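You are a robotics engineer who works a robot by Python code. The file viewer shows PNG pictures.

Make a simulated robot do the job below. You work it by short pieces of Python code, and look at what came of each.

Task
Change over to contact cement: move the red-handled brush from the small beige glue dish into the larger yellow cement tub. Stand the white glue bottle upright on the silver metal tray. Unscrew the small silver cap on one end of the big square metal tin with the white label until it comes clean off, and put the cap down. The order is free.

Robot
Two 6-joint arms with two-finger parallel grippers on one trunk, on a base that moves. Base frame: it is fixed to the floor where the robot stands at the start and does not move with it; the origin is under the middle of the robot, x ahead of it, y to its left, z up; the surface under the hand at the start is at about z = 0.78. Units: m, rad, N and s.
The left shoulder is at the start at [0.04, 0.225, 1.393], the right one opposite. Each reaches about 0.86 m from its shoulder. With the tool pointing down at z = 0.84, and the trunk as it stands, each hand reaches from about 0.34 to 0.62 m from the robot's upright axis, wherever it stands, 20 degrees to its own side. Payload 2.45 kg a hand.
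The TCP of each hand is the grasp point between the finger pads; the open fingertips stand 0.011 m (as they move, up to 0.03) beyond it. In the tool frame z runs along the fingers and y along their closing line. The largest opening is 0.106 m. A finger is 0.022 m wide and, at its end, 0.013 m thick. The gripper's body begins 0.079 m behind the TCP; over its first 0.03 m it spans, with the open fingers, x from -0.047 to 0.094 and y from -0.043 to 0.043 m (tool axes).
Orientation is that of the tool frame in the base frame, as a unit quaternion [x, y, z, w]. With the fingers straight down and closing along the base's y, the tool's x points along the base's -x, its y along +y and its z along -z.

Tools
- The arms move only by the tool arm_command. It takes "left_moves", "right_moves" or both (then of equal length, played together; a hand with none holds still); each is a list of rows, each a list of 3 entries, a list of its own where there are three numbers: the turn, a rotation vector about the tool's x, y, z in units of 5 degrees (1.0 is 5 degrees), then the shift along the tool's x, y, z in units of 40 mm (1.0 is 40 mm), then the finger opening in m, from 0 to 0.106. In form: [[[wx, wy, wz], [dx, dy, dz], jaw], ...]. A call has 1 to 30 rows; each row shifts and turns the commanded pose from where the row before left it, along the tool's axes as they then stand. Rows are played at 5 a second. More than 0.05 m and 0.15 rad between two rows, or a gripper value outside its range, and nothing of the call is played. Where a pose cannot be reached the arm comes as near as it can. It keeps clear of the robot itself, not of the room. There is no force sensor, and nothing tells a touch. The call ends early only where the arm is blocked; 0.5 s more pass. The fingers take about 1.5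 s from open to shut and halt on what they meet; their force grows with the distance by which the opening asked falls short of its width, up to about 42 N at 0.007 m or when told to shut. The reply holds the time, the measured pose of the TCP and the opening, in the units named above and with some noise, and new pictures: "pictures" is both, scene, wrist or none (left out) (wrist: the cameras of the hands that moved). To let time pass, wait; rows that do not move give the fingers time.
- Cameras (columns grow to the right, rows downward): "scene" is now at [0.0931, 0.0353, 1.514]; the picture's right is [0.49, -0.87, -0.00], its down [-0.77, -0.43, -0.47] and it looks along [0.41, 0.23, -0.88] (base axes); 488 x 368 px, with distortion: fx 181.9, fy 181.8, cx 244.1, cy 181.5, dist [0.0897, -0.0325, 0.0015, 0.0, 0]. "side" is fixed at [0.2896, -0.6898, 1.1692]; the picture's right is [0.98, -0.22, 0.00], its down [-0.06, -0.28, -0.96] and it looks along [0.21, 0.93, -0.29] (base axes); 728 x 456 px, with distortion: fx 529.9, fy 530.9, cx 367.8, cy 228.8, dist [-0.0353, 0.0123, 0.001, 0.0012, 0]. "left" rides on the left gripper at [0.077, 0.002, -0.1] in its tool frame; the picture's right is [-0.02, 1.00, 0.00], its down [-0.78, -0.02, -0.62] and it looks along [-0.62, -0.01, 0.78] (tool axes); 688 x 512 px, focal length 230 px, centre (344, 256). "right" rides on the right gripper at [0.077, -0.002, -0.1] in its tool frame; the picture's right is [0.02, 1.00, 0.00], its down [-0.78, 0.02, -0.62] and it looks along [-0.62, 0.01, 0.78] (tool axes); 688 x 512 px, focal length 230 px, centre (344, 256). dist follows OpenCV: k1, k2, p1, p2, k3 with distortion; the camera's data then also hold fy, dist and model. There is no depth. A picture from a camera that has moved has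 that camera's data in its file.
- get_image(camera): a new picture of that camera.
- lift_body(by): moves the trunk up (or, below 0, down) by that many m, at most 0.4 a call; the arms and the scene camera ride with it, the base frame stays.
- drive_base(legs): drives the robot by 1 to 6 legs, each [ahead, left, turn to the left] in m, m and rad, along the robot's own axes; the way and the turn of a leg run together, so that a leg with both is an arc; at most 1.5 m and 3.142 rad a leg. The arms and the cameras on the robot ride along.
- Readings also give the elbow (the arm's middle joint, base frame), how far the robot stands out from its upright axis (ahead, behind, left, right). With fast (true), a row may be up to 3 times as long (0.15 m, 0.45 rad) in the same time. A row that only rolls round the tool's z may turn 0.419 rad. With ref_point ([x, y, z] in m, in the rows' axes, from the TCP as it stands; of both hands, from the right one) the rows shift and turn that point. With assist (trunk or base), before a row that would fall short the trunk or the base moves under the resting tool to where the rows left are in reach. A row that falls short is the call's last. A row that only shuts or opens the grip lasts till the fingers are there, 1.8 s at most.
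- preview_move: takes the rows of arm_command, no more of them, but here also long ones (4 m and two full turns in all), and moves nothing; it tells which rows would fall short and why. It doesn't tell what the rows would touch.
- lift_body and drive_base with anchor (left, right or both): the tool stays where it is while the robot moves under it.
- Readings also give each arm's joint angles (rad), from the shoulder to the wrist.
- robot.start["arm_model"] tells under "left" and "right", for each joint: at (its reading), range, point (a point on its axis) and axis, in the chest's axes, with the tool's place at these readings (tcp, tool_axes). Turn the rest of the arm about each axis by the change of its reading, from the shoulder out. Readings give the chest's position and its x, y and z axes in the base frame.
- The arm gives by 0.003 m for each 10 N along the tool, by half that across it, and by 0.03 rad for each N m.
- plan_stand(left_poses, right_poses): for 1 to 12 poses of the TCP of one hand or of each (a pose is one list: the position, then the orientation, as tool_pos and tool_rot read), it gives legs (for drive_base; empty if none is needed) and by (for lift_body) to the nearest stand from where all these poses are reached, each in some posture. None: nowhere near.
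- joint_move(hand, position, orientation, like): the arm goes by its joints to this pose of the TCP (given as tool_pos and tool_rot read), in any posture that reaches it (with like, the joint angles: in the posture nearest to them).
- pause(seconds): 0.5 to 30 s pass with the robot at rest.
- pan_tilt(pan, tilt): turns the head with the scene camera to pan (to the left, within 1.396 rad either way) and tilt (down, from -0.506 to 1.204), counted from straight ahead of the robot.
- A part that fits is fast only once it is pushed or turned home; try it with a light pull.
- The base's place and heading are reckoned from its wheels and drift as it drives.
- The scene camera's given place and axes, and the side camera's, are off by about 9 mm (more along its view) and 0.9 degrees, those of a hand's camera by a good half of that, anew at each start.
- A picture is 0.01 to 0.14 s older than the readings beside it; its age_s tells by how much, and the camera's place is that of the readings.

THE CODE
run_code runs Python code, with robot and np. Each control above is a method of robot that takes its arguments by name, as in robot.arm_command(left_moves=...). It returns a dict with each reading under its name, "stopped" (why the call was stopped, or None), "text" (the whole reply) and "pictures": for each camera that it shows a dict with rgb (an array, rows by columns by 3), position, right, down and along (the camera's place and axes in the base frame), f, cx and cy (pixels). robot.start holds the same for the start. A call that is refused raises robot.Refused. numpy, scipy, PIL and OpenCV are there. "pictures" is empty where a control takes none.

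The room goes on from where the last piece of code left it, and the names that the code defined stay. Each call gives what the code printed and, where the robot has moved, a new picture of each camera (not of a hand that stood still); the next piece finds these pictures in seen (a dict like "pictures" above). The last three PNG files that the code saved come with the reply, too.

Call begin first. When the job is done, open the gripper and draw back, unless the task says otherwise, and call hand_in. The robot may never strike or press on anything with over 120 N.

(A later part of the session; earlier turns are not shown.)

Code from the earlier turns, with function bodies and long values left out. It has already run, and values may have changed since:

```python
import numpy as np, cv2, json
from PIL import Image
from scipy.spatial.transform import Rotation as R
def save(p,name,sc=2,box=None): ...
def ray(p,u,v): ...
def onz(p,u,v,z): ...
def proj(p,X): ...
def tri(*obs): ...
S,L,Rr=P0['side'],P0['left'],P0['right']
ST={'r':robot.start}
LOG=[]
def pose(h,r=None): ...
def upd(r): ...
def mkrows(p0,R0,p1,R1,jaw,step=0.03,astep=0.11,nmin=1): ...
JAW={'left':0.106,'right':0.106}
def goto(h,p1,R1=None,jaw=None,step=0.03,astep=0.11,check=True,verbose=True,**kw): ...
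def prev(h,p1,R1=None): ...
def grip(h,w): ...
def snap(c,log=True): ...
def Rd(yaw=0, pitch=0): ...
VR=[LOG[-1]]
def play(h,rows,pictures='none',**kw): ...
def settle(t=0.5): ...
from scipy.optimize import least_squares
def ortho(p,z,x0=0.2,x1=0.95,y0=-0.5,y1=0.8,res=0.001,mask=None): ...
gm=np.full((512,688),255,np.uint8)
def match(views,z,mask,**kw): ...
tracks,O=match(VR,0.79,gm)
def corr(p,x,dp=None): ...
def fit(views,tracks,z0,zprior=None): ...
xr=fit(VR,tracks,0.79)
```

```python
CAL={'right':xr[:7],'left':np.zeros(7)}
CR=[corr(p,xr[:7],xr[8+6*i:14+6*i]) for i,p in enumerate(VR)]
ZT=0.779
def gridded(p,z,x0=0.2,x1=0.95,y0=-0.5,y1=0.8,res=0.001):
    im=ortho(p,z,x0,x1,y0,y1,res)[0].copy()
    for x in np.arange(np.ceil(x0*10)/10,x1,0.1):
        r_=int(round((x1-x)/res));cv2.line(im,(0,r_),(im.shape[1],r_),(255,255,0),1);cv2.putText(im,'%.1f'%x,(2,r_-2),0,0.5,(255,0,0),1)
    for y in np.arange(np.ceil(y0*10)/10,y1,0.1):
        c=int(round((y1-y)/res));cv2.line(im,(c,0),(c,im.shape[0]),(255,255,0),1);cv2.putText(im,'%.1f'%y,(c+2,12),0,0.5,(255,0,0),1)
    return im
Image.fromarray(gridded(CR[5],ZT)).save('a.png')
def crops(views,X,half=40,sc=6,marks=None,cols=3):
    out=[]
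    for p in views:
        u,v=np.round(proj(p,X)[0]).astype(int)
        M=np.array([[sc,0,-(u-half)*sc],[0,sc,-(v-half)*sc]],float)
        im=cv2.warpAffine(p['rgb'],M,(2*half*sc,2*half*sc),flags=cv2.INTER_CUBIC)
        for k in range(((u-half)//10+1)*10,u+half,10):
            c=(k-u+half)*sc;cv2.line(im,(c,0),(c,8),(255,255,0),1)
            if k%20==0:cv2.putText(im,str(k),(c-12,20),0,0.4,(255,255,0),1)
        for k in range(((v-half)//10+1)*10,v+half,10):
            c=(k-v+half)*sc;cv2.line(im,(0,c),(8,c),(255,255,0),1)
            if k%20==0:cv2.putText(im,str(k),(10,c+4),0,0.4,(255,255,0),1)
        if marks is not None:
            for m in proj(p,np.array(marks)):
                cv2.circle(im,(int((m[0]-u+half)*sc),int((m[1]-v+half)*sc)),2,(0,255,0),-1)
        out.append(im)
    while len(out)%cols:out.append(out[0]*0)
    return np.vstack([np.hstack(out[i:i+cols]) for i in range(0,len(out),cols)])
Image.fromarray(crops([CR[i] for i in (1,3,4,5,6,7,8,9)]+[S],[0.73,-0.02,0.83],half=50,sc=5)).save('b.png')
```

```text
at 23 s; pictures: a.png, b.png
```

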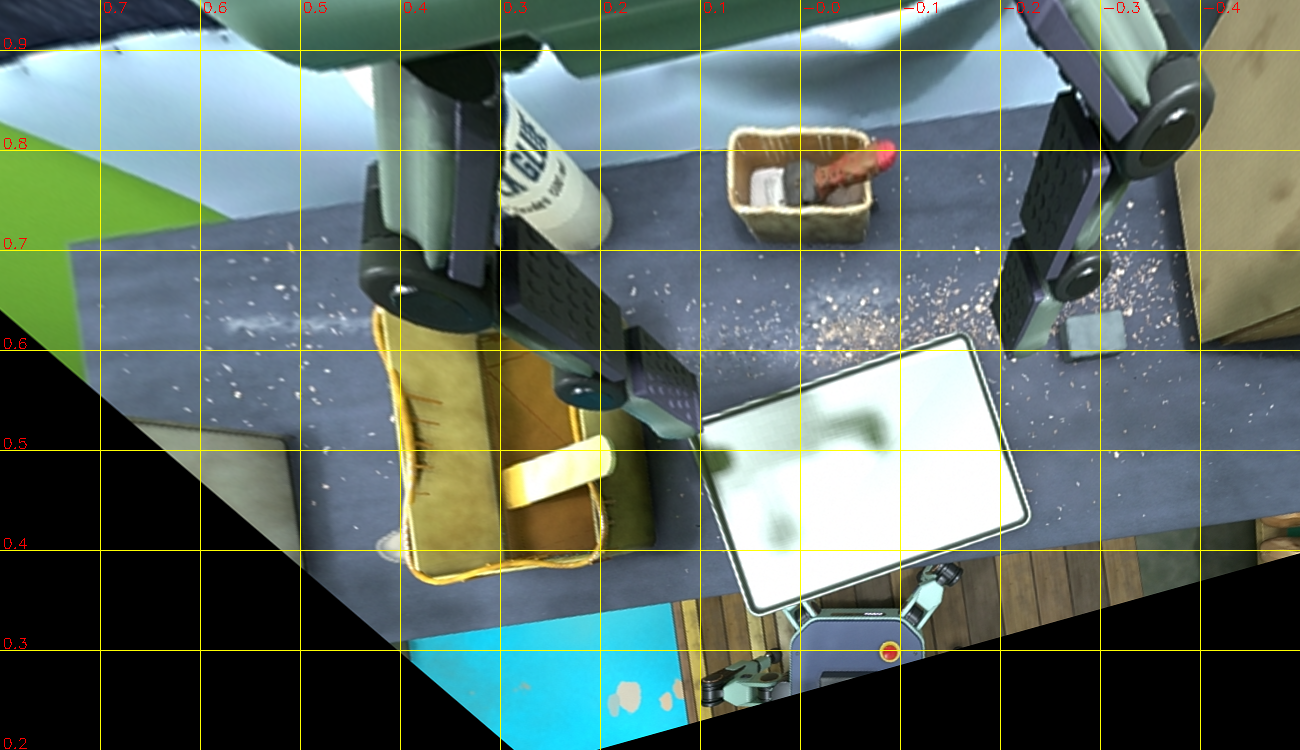

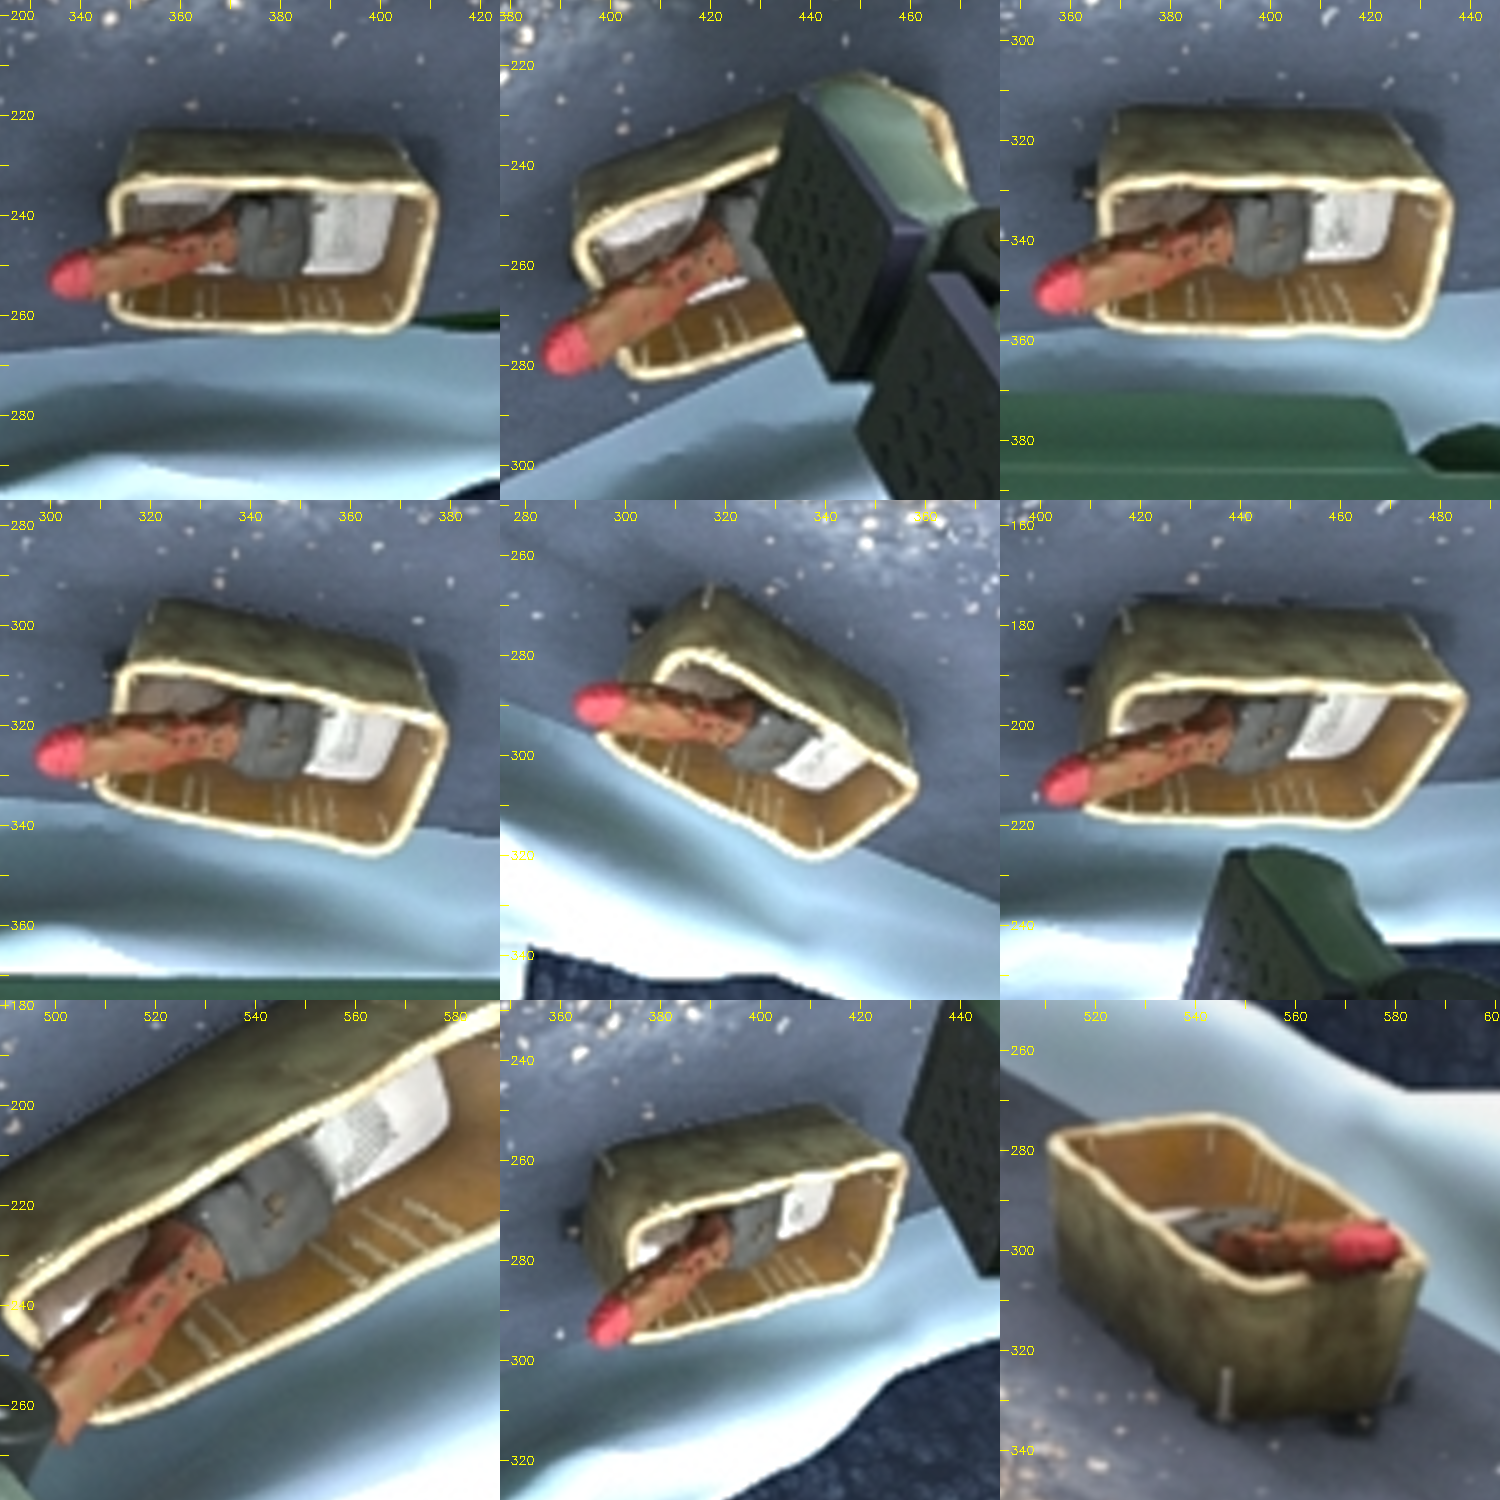

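```python
def uncrop(views,X,half,sc,pts,cols=3):
    # pts: list of (x,y) in the mosaic
    obs=[];W=2*half*sc
    for x,y in pts:
        i=int(y//W)*cols+int(x//W);p=views[i]
        u,v=np.round(proj(p,X)[0]).astype(int)
        obs.append((p,(x%W)/sc+u-half,(y%W)/sc+v-half))
    return obs
vs=[CR[i] for i in (1,3,4,5,6,7,8,9)]+[S];X0=[0.73,-0.02,0.83]
T=lambda pts:tri(*uncrop(vs,X0,50,5,pts))
print('red ball',T([(72,276),(566,350),(1058,290),(57,753),(598,704),(1065,781),(610,1324)]))
print('handle/ferrule',T([(236,237),(1234,238),(237,733),(738,728),(1231,730),(205,1255),(728,1239)]))
print('ferrule spot',T([(277,238),(1274,238),(279,738),(1268,734),(275,1210)]))
print('bristle spot',T([(318,207),(1318,204),(1321,701),(312,1139)]))
print('rim near right',T([(119,191),(1107,194),(127,672),(674,658),(1121,695),(636,1234)]))
print('rim far right',T([(119,319),(1107,321),(106,796),(1093,816)]))
print('rim near left',T([(429,194),(1441,189),(438,729),(910,780),(1457,696),(899,1161)]))
print('rim far left',T([(407,322),(1419,326),(394,843),(821,853),(1377,818),(864,1279)]))
vs2=[CR[i] for i in (0,1,3,4,5,9)]
Image.fromarray(crops(vs2,[0.52,0.23,0.82],half=125,sc=2)).save('a.png')
Image.fromarray(crops([CR[i] for i in (0,1,4,6,7,9)],[0.72,0.22,0.89],half=80,sc=3)).save('b.png')
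```

```text
red ball (array([ 0.7315, -0.0886,  0.8467]), [0.0007, 0.0002, 0.0007, 0.0009, 0.0001, 0.0008, 0.0005])
handle/ferrule (array([ 0.7305, -0.0254,  0.8216]), [0.0012, 0.0017, 0.0002, 0.0019, 0.002, 0.002, 0.0004])
ferrule spot (array([ 0.7327, -0.0085,  0.8187]), [0.001, 0.0013, 0.0009, 0.0007, 0.0007])
bristle spot (array([0.7199, 0.0062, 0.8156]), [0.0011, 0.001, 0.0011, 0.0008])
rim near right (array([ 0.7078, -0.0719,  0.8278]), [0.002, 0.0002, 0.0006, 0.0027, 0.0008, 0.0009])
rim far right (array([ 0.7621, -0.0685,  0.8329]), [0.0009, 0.001, 0.001, 0.0009])
rim near left (array([0.7065, 0.0453, 0.8247]), [0.0005, 0.0005, 0.0012, 0.0016, 0.0001, 0.001])
rim far left (array([0.7698, 0.0484, 0.824 ]), [0.0014, 0.0006, 0.0014, 0.0016, 0.0005, 0.0031])
at 23 s; pictures: a.png, b.png
```

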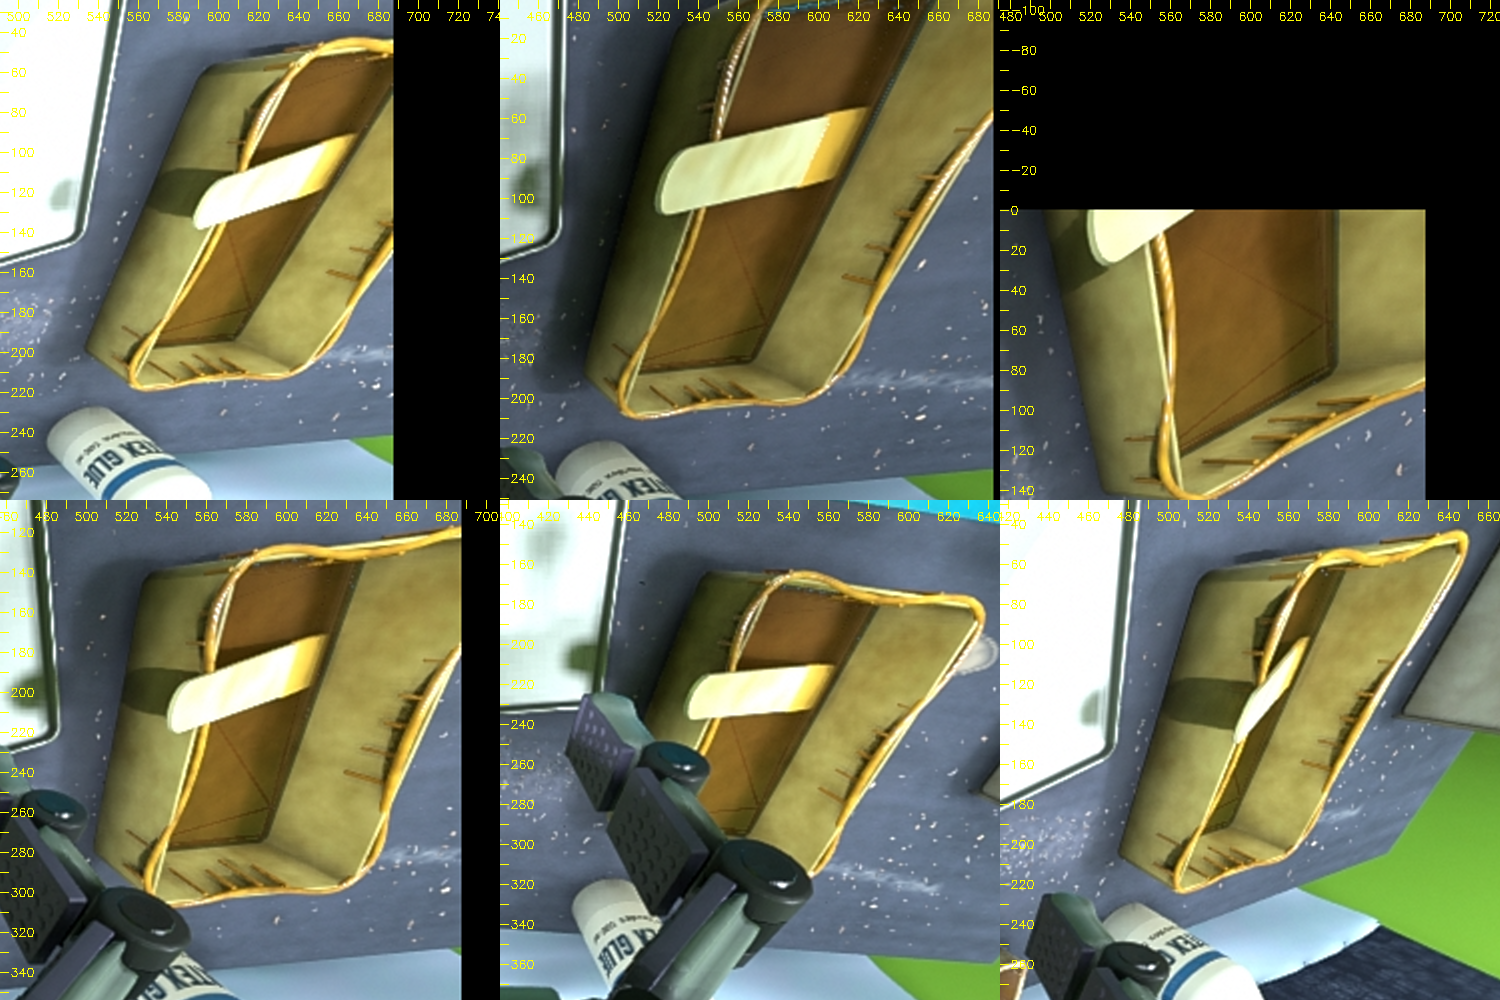

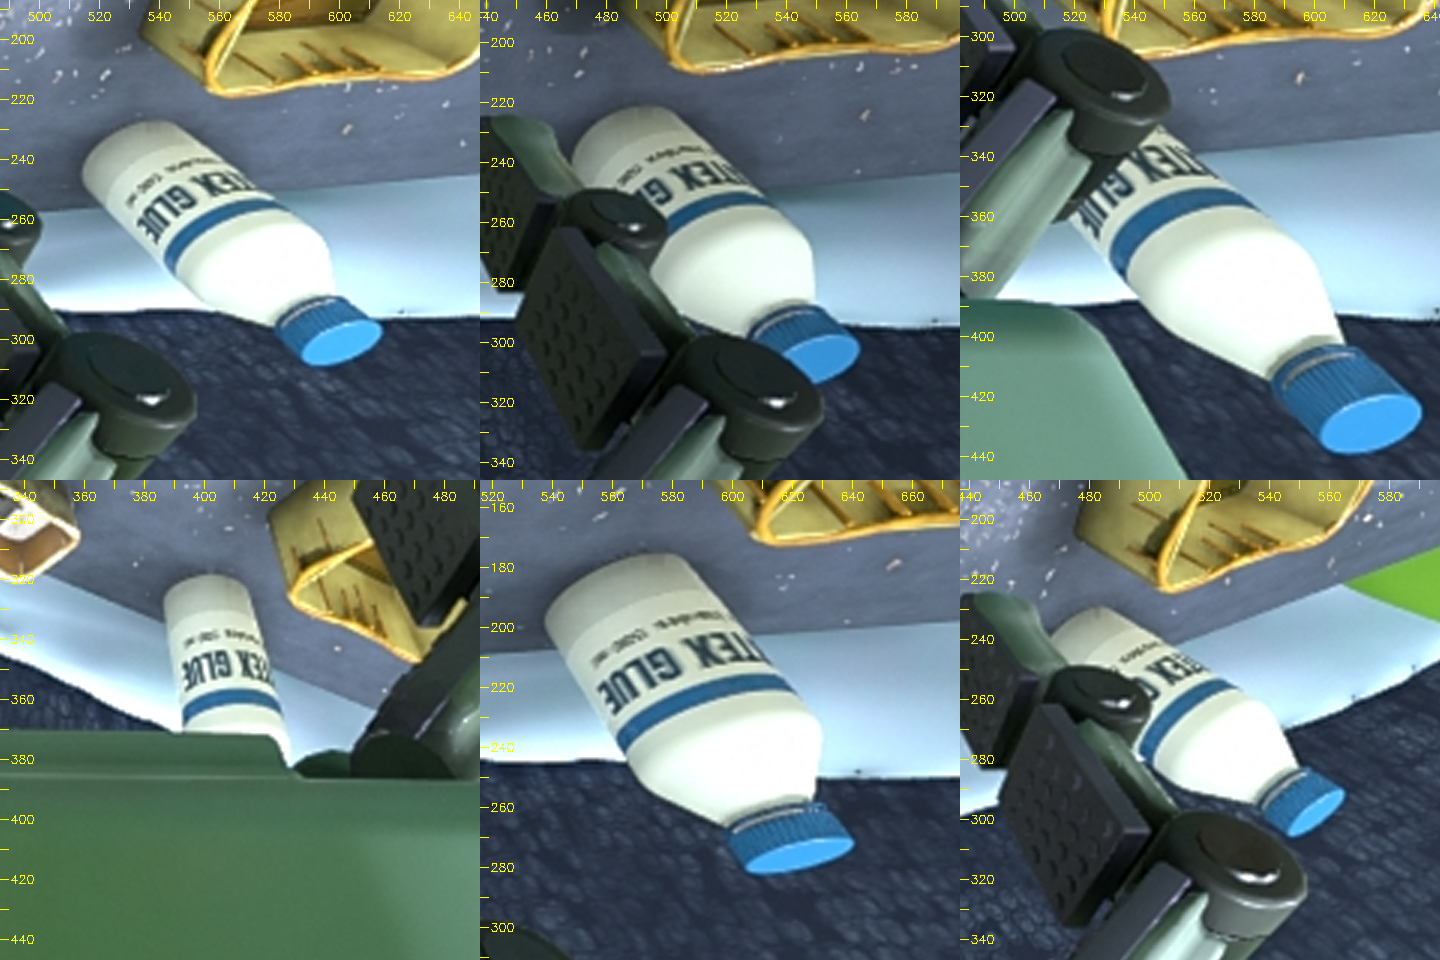

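```python
vsb=[CR[i] for i in (0,1,4,6,7,9)]
print('bottle top',tri(*uncrop(vsb,[0.72,0.22,0.89],80,3,[(342,342),(1371,423),(799,853),(1314,811)])))
T2=lambda pts:tri(*uncrop(vs2,[0.52,0.23,0.82],125,2,pts))
print('tub far right rim',T2([(136,384),(625,411),(151,900),(1181,886)]))
print('tub far left rim',T2([(306,369),(825,392),(363,880),(1296,842)]))
print('tub near right rim',T2([(305,56),(247,560),(783,579),(1318,560)]))
print('tub near left rim',T2([(979,606),(1464,537)]))
print('stick tip',T2([(199,200),(663,184),(172,706),(691,694),(1241,714)]))
print('stick low',T2([(344,151),(856,141),(317,660),(827,686),(1302,652)]))
print('floor far left',T2([(237,338),(753,360),(263,840),(1257,827),(1330,372)]))
goto('right',[0.5,-0.2,1.02],Rd(75,0))
FS=[]
for w in (0.106,0.07,0.04,0.02,0.0):
    grip('right',w);settle()
    FS.append((snap('side'),snap('right'),pose('right'),ST['r']['right_gripper_width']))
pp=pose('right')[0]
Image.fromarray(crops([f[0] for f in FS],pp+[0,0,0.03],half=80,sc=3,marks=[pp,pp-[0,0,0.01],pp-[0,0,0.02],pp-[0,0,0.03]])).save('a.png')
Image.fromarray(np.vstack([np.hstack([FS[1][1]['rgb'],FS[2][1]['rgb']]),np.hstack([FS[3][1]['rgb'],FS[4][1]['rgb']])])).save('b.png')
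```

```text
bottle top (array([0.7313, 0.2257, 0.9675]), [0.0003, 0.0008, 0.0007, 0.0003])
tub far right rim (array([0.6262, 0.1692, 0.8571]), [0.0013, 0.0009, 0.0024, 0.0027])
tub far left rim (array([0.6118, 0.3308, 0.8456]), [0.0022, 0.0017, 0.002, 0.0039])
tub near right rim (array([0.4023, 0.1435, 0.855 ]), [0.0019, 0.0004, 0.0016, 0.0022])
tub near left rim (array([0.3836, 0.2821, 0.8521]), [0.0001, 0.0001])
stick tip (array([0.4809, 0.1181, 0.8692]), [0.0022, 0.0018, 0.0006, 0.0009, 0.0021])
stick low (array([0.4564, 0.293 , 0.7831]), [0.0038, 0.002, 0.0035, 0.0021, 0.0038])
floor far left (array([0.591 , 0.263 , 0.8348]), [0.0033, 0.0027, 0.0056, 0.0064, 0.0058])
right at [ 0.5006 -0.2     1.0217] err [0.0006 0.     0.0017] ang 0.0058 w 0.1058 q [2.042, -0.075, 0.0, 1.616, 0.079, -0.422, -1.316]
right width 0.1058
right width 0.0702
right width 0.0394
right width 0.0198
right width 0.0001
at 32 s; pictures: scene, right, side, a.png, b.png
```

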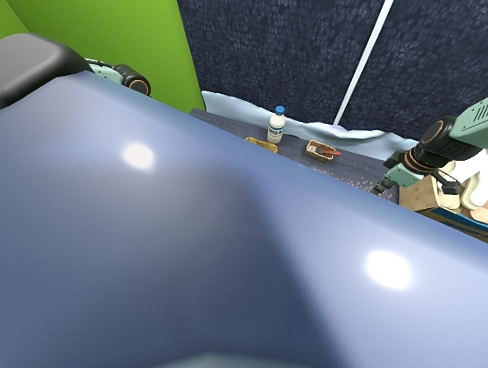

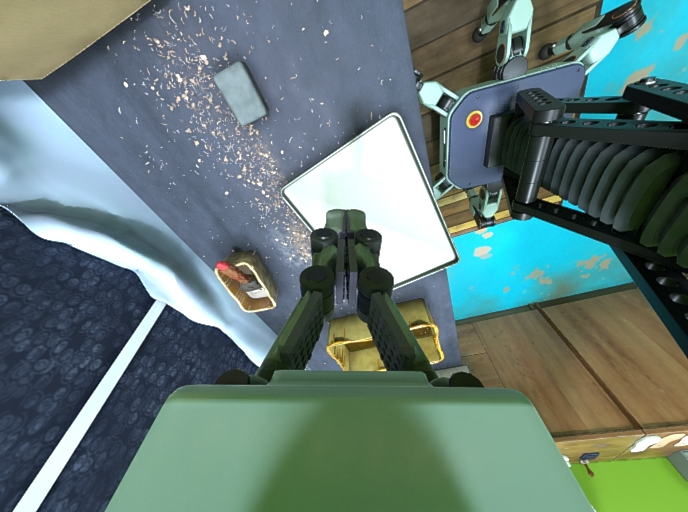

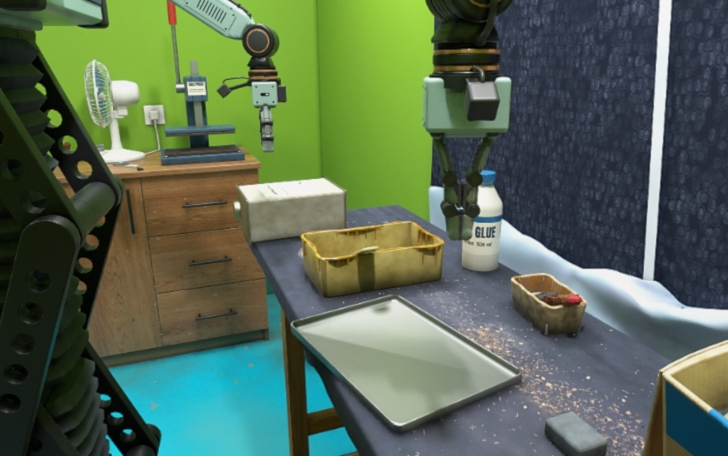

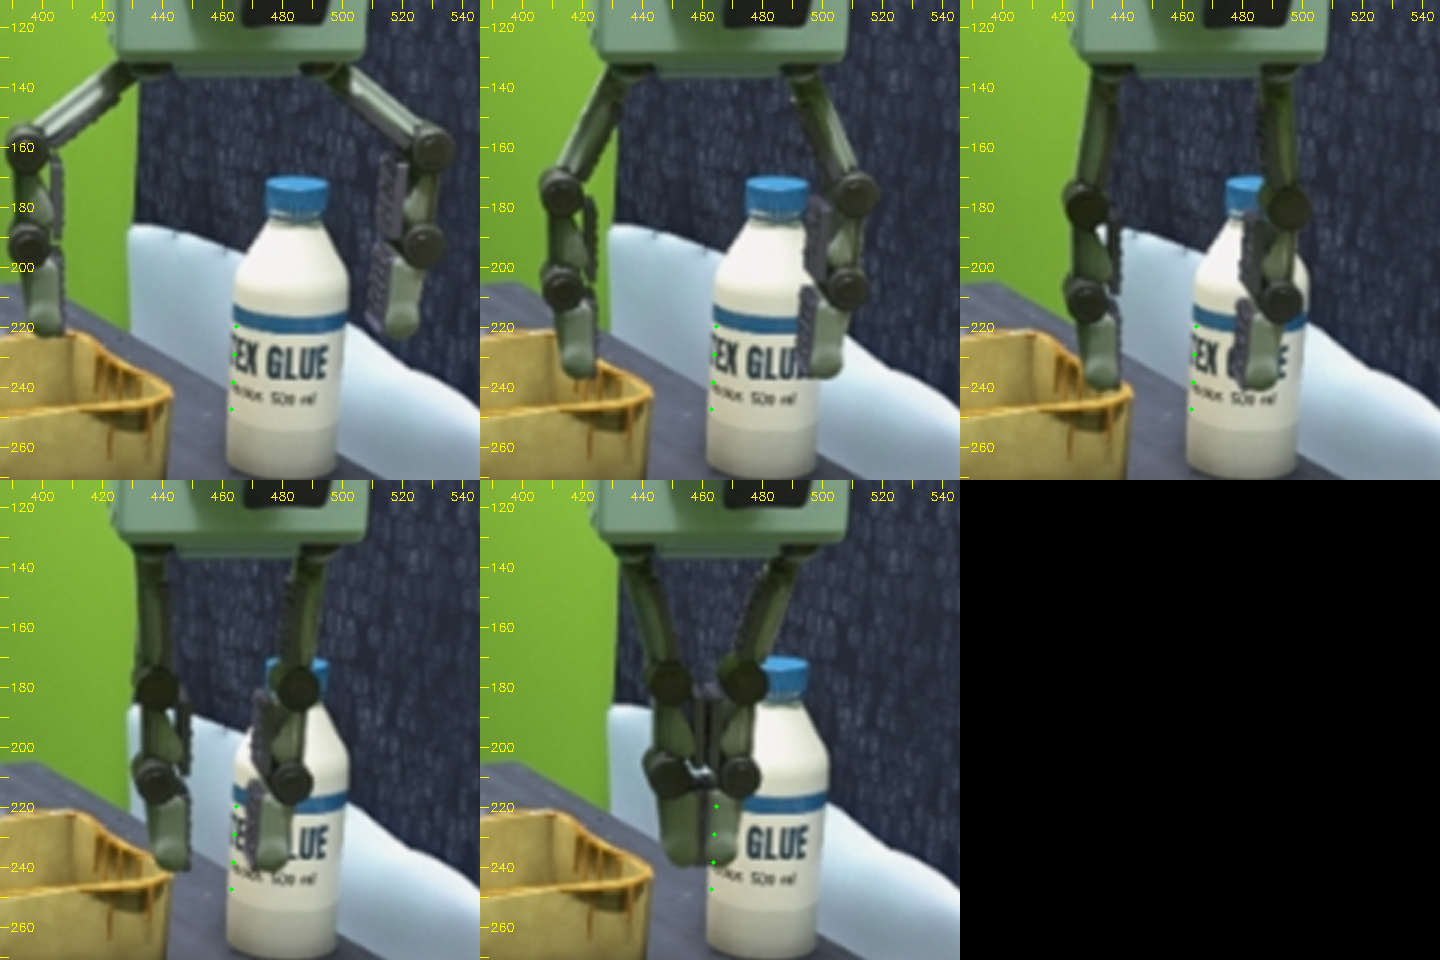

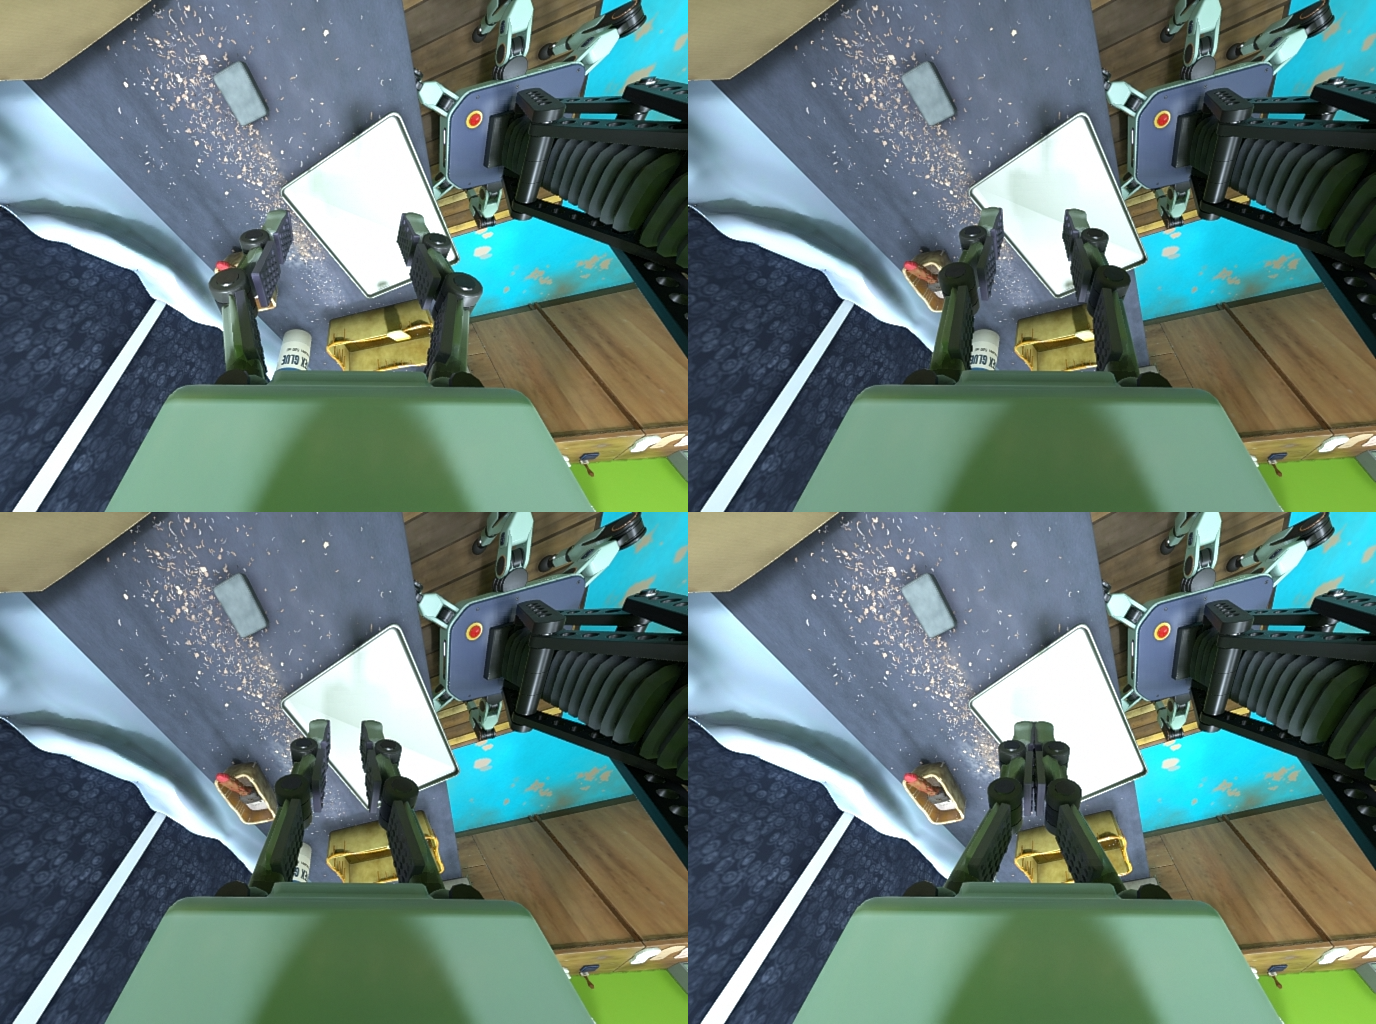

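```python
AM=robot.start['arm_model']
def fk(h,q,allp=False):
    m=AM[h];Rc=np.eye(3);t=np.zeros(3);pts=[]
    for i in range(7):
        pt=np.array(m['point'][i]);pts.append(Rc@pt+t)
        if i==2: continue
        a=np.array(m['axis'][i]);a=a/np.linalg.norm(a)
        Ri=cv2.Rodrigues(a*(q[i]-m['at'][i]))[0]
        t=t+Rc@(pt-Ri@pt);Rc=Rc@Ri
    p=Rc@np.array(m['tcp'])+t;Rt=Rc@np.array(m['tool_axes']).T
    return (p,Rt,pts) if allp else (p,Rt)
IDX=[0,1,3,4,5,6]
def ik(h,p,Rm,stand,q0=None,tries=1):
    bx,by,hd,dz=stand
    Rb=R.from_euler('z',hd);pl=Rb.inv().apply(np.array(p)-[bx,by,1.3922+dz]);Rl=(Rb.inv()*Rm).as_matrix()
    rg=np.array(AM[h]['range'])[IDX];lo,hi=rg[:,0]+0.05,rg[:,1]-0.05
    def f(x):
        q=np.zeros(7);q[IDX]=x;a,b=fk(h,q)
        return np.r_[a-pl,0.2*cv2.Rodrigues(b@Rl.T)[0].ravel()]
    out=[]
    for k in range(tries):
        x0=np.array(q0 if q0 is not None else [1.9,0,0,1.4,0,-0.6,0])[IDX] if k==0 else np.random.uniform(lo,hi)
        so=least_squares(f,np.clip(x0,lo+1e-3,hi-1e-3),bounds=(lo,hi),max_nfev=60)
        q=np.zeros(7);q[IDX]=so.x;out.append((round(float(np.linalg.norm(so.fun)),4),q))
    return out[0] if tries==1 else out
print(fk('right',ST['r']['right_joint angles']),pose('right')[0],pose('right')[1].as_matrix())
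def Rg(yaw,roll): return R.from_euler('x',roll,degrees=True)*Rd(yaw,0)
for st in [(0.1,0.05,0,-0.15),(0.12,0.0,0.13,-0.2),(0.1,0.2,0.13,-0.25),(0.08,0.25,0.13,-0.25)]:
    print(st)
    for nm,p,Rm in [('brush',[0.7315,-0.088,0.864],Rg(90,15)),('tub',[0.56,0.16,0.89],Rg(97,-10)),('bottle',[0.731,0.226,0.905],Rd(0,10)),('tray',[0.48,-0.06,0.905],Rd(0,10))]:
        print('  ',nm,ik('right',p,Rm,st))
ims=[]
for pan,tilt in [(1.39,0.6),(-1.39,0.6),(0.7,0.5),(0,0.5)]:
    r=upd(robot.pan_tilt(pan=pan,tilt=tilt));ims.append(r['pictures']['scene']['rgb'])
save(np.vstack([np.hstack(ims[:2]),np.hstack(ims[2:])]),'a.png',1.5)
```

```text
(array([ 0.5005, -0.1997, -0.3713]), array([[-0.2588, -0.9659,  0.001 ],
       [-0.9659,  0.2588, -0.0012],
       [ 0.0009, -0.0013, -1.    ]])) [ 0.5013 -0.2     1.0215] [[-0.258  -0.9661  0.0044]
 [-0.9661  0.258   0.0009]
 [-0.002  -0.004  -1.    ]]
(0.1, 0.05, 0, -0.15)
   brush (0.0, array([ 1.6711, -0.0539,  0.    ,  0.7672,  0.3384, -0.9176, -1.7258]))
   tub (0.151, array([ 1.3137, -0.3514,  0.    ,  0.0849,  0.2387, -1.5539, -1.3443]))
   bottle (0.1259, array([ 1.3715, -0.3514,  0.    ,  0.0849,  0.3573, -1.0795,  0.1625]))
   tray (0.0403, array([ 2.2805, -0.3514,  0.    ,  2.1752,  1.8509, -0.338 , -1.5611]))
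(0.12, 0.0, 0.13, -0.2)
   brush (0.0, array([ 1.9524, -0.0061,  0.    ,  1.2104,  0.3915, -0.7447, -1.725 ]))
   tub (0.1543, array([ 1.7532, -0.3514,  0.    ,  0.7588,  0.4282, -1.3196, -1.3672]))
   bottle (0.1085, array([ 1.4701, -0.3514,  0.    ,  0.0849,  0.2937, -1.2061,  0.3644]))
   tray (0.0557, array([ 2.4697, -0.3514,  0.    ,  2.3259,  1.688 , -0.4165, -1.3053]))
(0.1, 0.2, 0.13, -0.25)
   brush (0.0, array([ 2.0096,  0.4057,  0.    ,  1.0726,  0.1042, -0.9698, -1.8681]))
   tub (0.0448, array([ 2.3662, -0.3514,  0.    ,  1.7301,  0.3656, -0.7464, -1.6037]))
   bottle (0.0015, array([ 2.0874, -0.3514,  0.    ,  1.0801,  0.1361, -0.8284,  0.3672]))
   tray (0.0, array([ 2.7831,  0.8266,  0.    ,  2.4354, -1.5978, -0.7068,  1.2219]))
(0.08, 0.25, 0.13, -0.25)
   brush (0.0, array([ 1.8822,  0.4583,  0.    ,  0.8016,  0.1255, -1.1324, -1.9324]))
   tub (0.0092, array([ 2.39  , -0.3514,  0.    ,  1.7856,  0.2046, -0.6552, -1.4927]))
   bottle (0.0, array([ 2.078 , -0.247 ,  0.    ,  1.0886,  0.0803, -0.8136,  0.3063]))
   tray (0.0031, array([ 2.9171,  1.2693,  0.    ,  2.3208, -1.6588, -1.1091,  0.9646]))
at 41 s; pictures: scene, side, a.png
```

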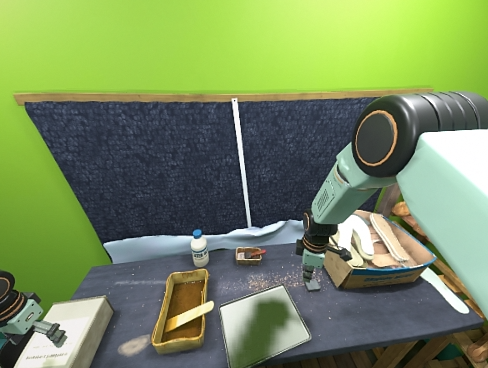

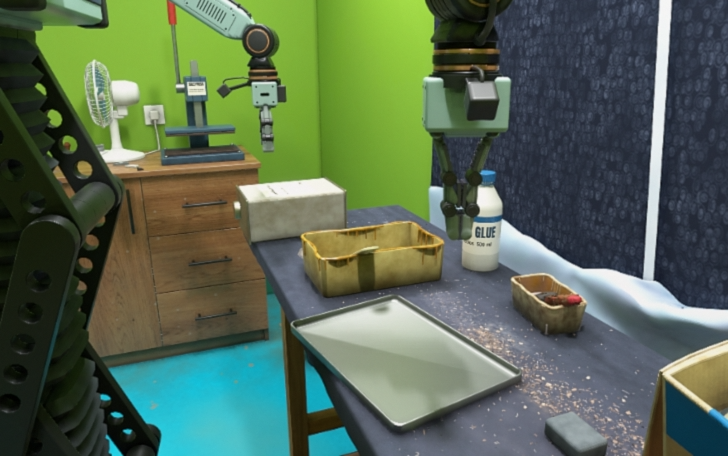

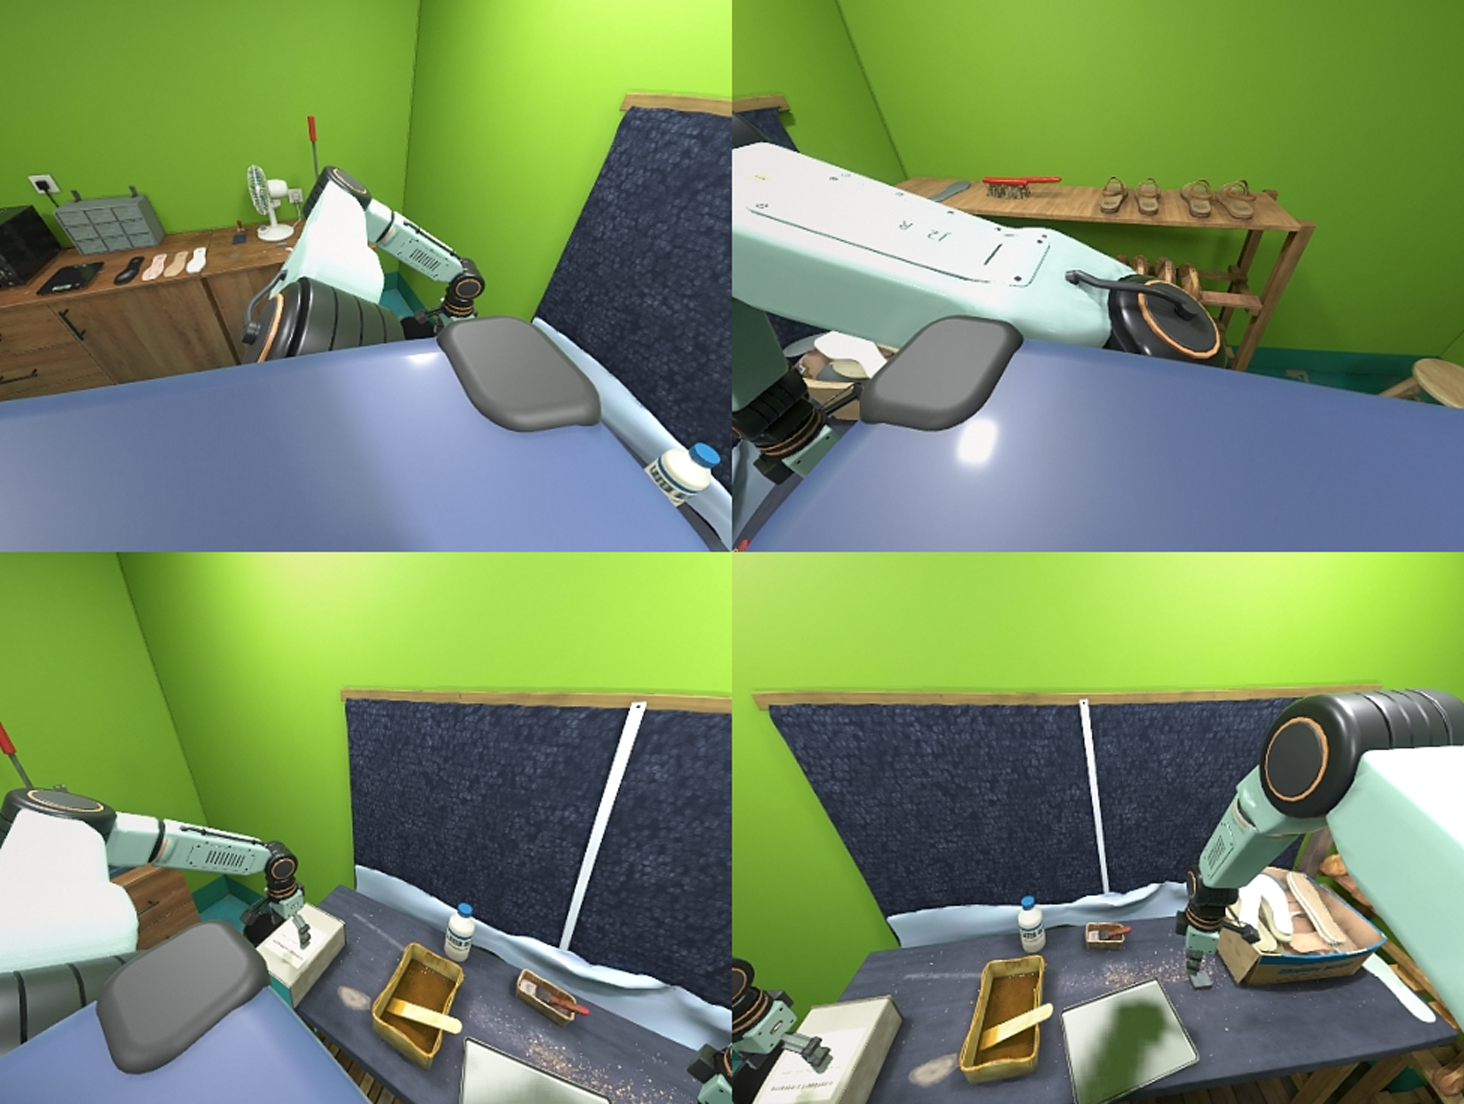

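```python
def reach(h,p1,R1=None):
    p0,R0=pose(h)
    if R1 is None:R1=R0
    rows=mkrows(p0,R0,np.array(p1,float),R1,JAW[h],0.045,0.14)
    t=robot.preview_move(**{h+'_moves':rows})['text']
    if 'every row is in reach' not in t: print('PREVIEW',p1,t);return False
    return True
VL=[snap('left')]
for pos,Rm in [([0.45,0.42,1.05],Rd(0,0)),([0.50,0.3,1.06],Rd(0,15)),([0.52,0.2,1.06],Rd(30,0)),([0.5,0.14,1.04],Rd(-20,-10)),([0.50,0.25,1.04],Rd(-50,0)),([0.48,0.3,1.04],R.from_euler('x',-20,degrees=True)*Rd(0,0)),([0.48,0.4,1.04],Rd(50,0))]:
    if reach('left',pos,Rm):
        goto('left',pos,Rm)
        settle()
        VL.append(snap('left'))
save(VL[2],'a.png',2);save(VL[-1],'b.png',2)
```

```text
left at [0.4485 0.4176 1.0505] err [-0.0015 -0.0024  0.0005] ang 0.002 w 0.106 q [2.213, 0.653, 0.0, 1.688, -0.768, -0.555, 0.138]
left at [0.5007 0.3026 1.0588] err [ 0.0007  0.0026 -0.0012] ang 0.003 w 0.106 q [2.204, 0.29, 0.0, 1.861, -1.012, -0.126, 0.742]
left at [0.5174 0.1999 1.0594] err [-0.0026 -0.0001 -0.0006] ang 0.0066 w 0.106 q [2.112, -0.07, 0.0, 1.583, 0.079, -0.529, 0.511]
left at [0.5011 0.1403 1.04  ] err [0.0011 0.0003 0.    ] ang 0.0078 w 0.106 q [2.011, -0.246, 0.0, 1.422, 0.113, -0.749, -0.22]
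left at [0.5004 0.2491 1.0408] err [ 0.0004 -0.0009  0.0008] ang 0.0022 w 0.106 q [2.091, 0.075, 0.0, 1.642, -0.087, -0.452, -0.862]
left at [0.4786 0.2989 1.0407] err [-0.0014 -0.0011  0.0007] ang 0.0033 w 0.106 q [2.087, 0.449, 0.0, 1.609, 0.202, -0.579, -0.559]
left at [0.4799 0.4001 1.0409] err [-0.0001  0.0001  0.0009] ang 0.0061 w 0.106 q [2.122, 0.52, 0.0, 1.581, -0.539, -0.545, 0.892]
at 59 s; pictures: scene, left, side, a.png, b.png
```

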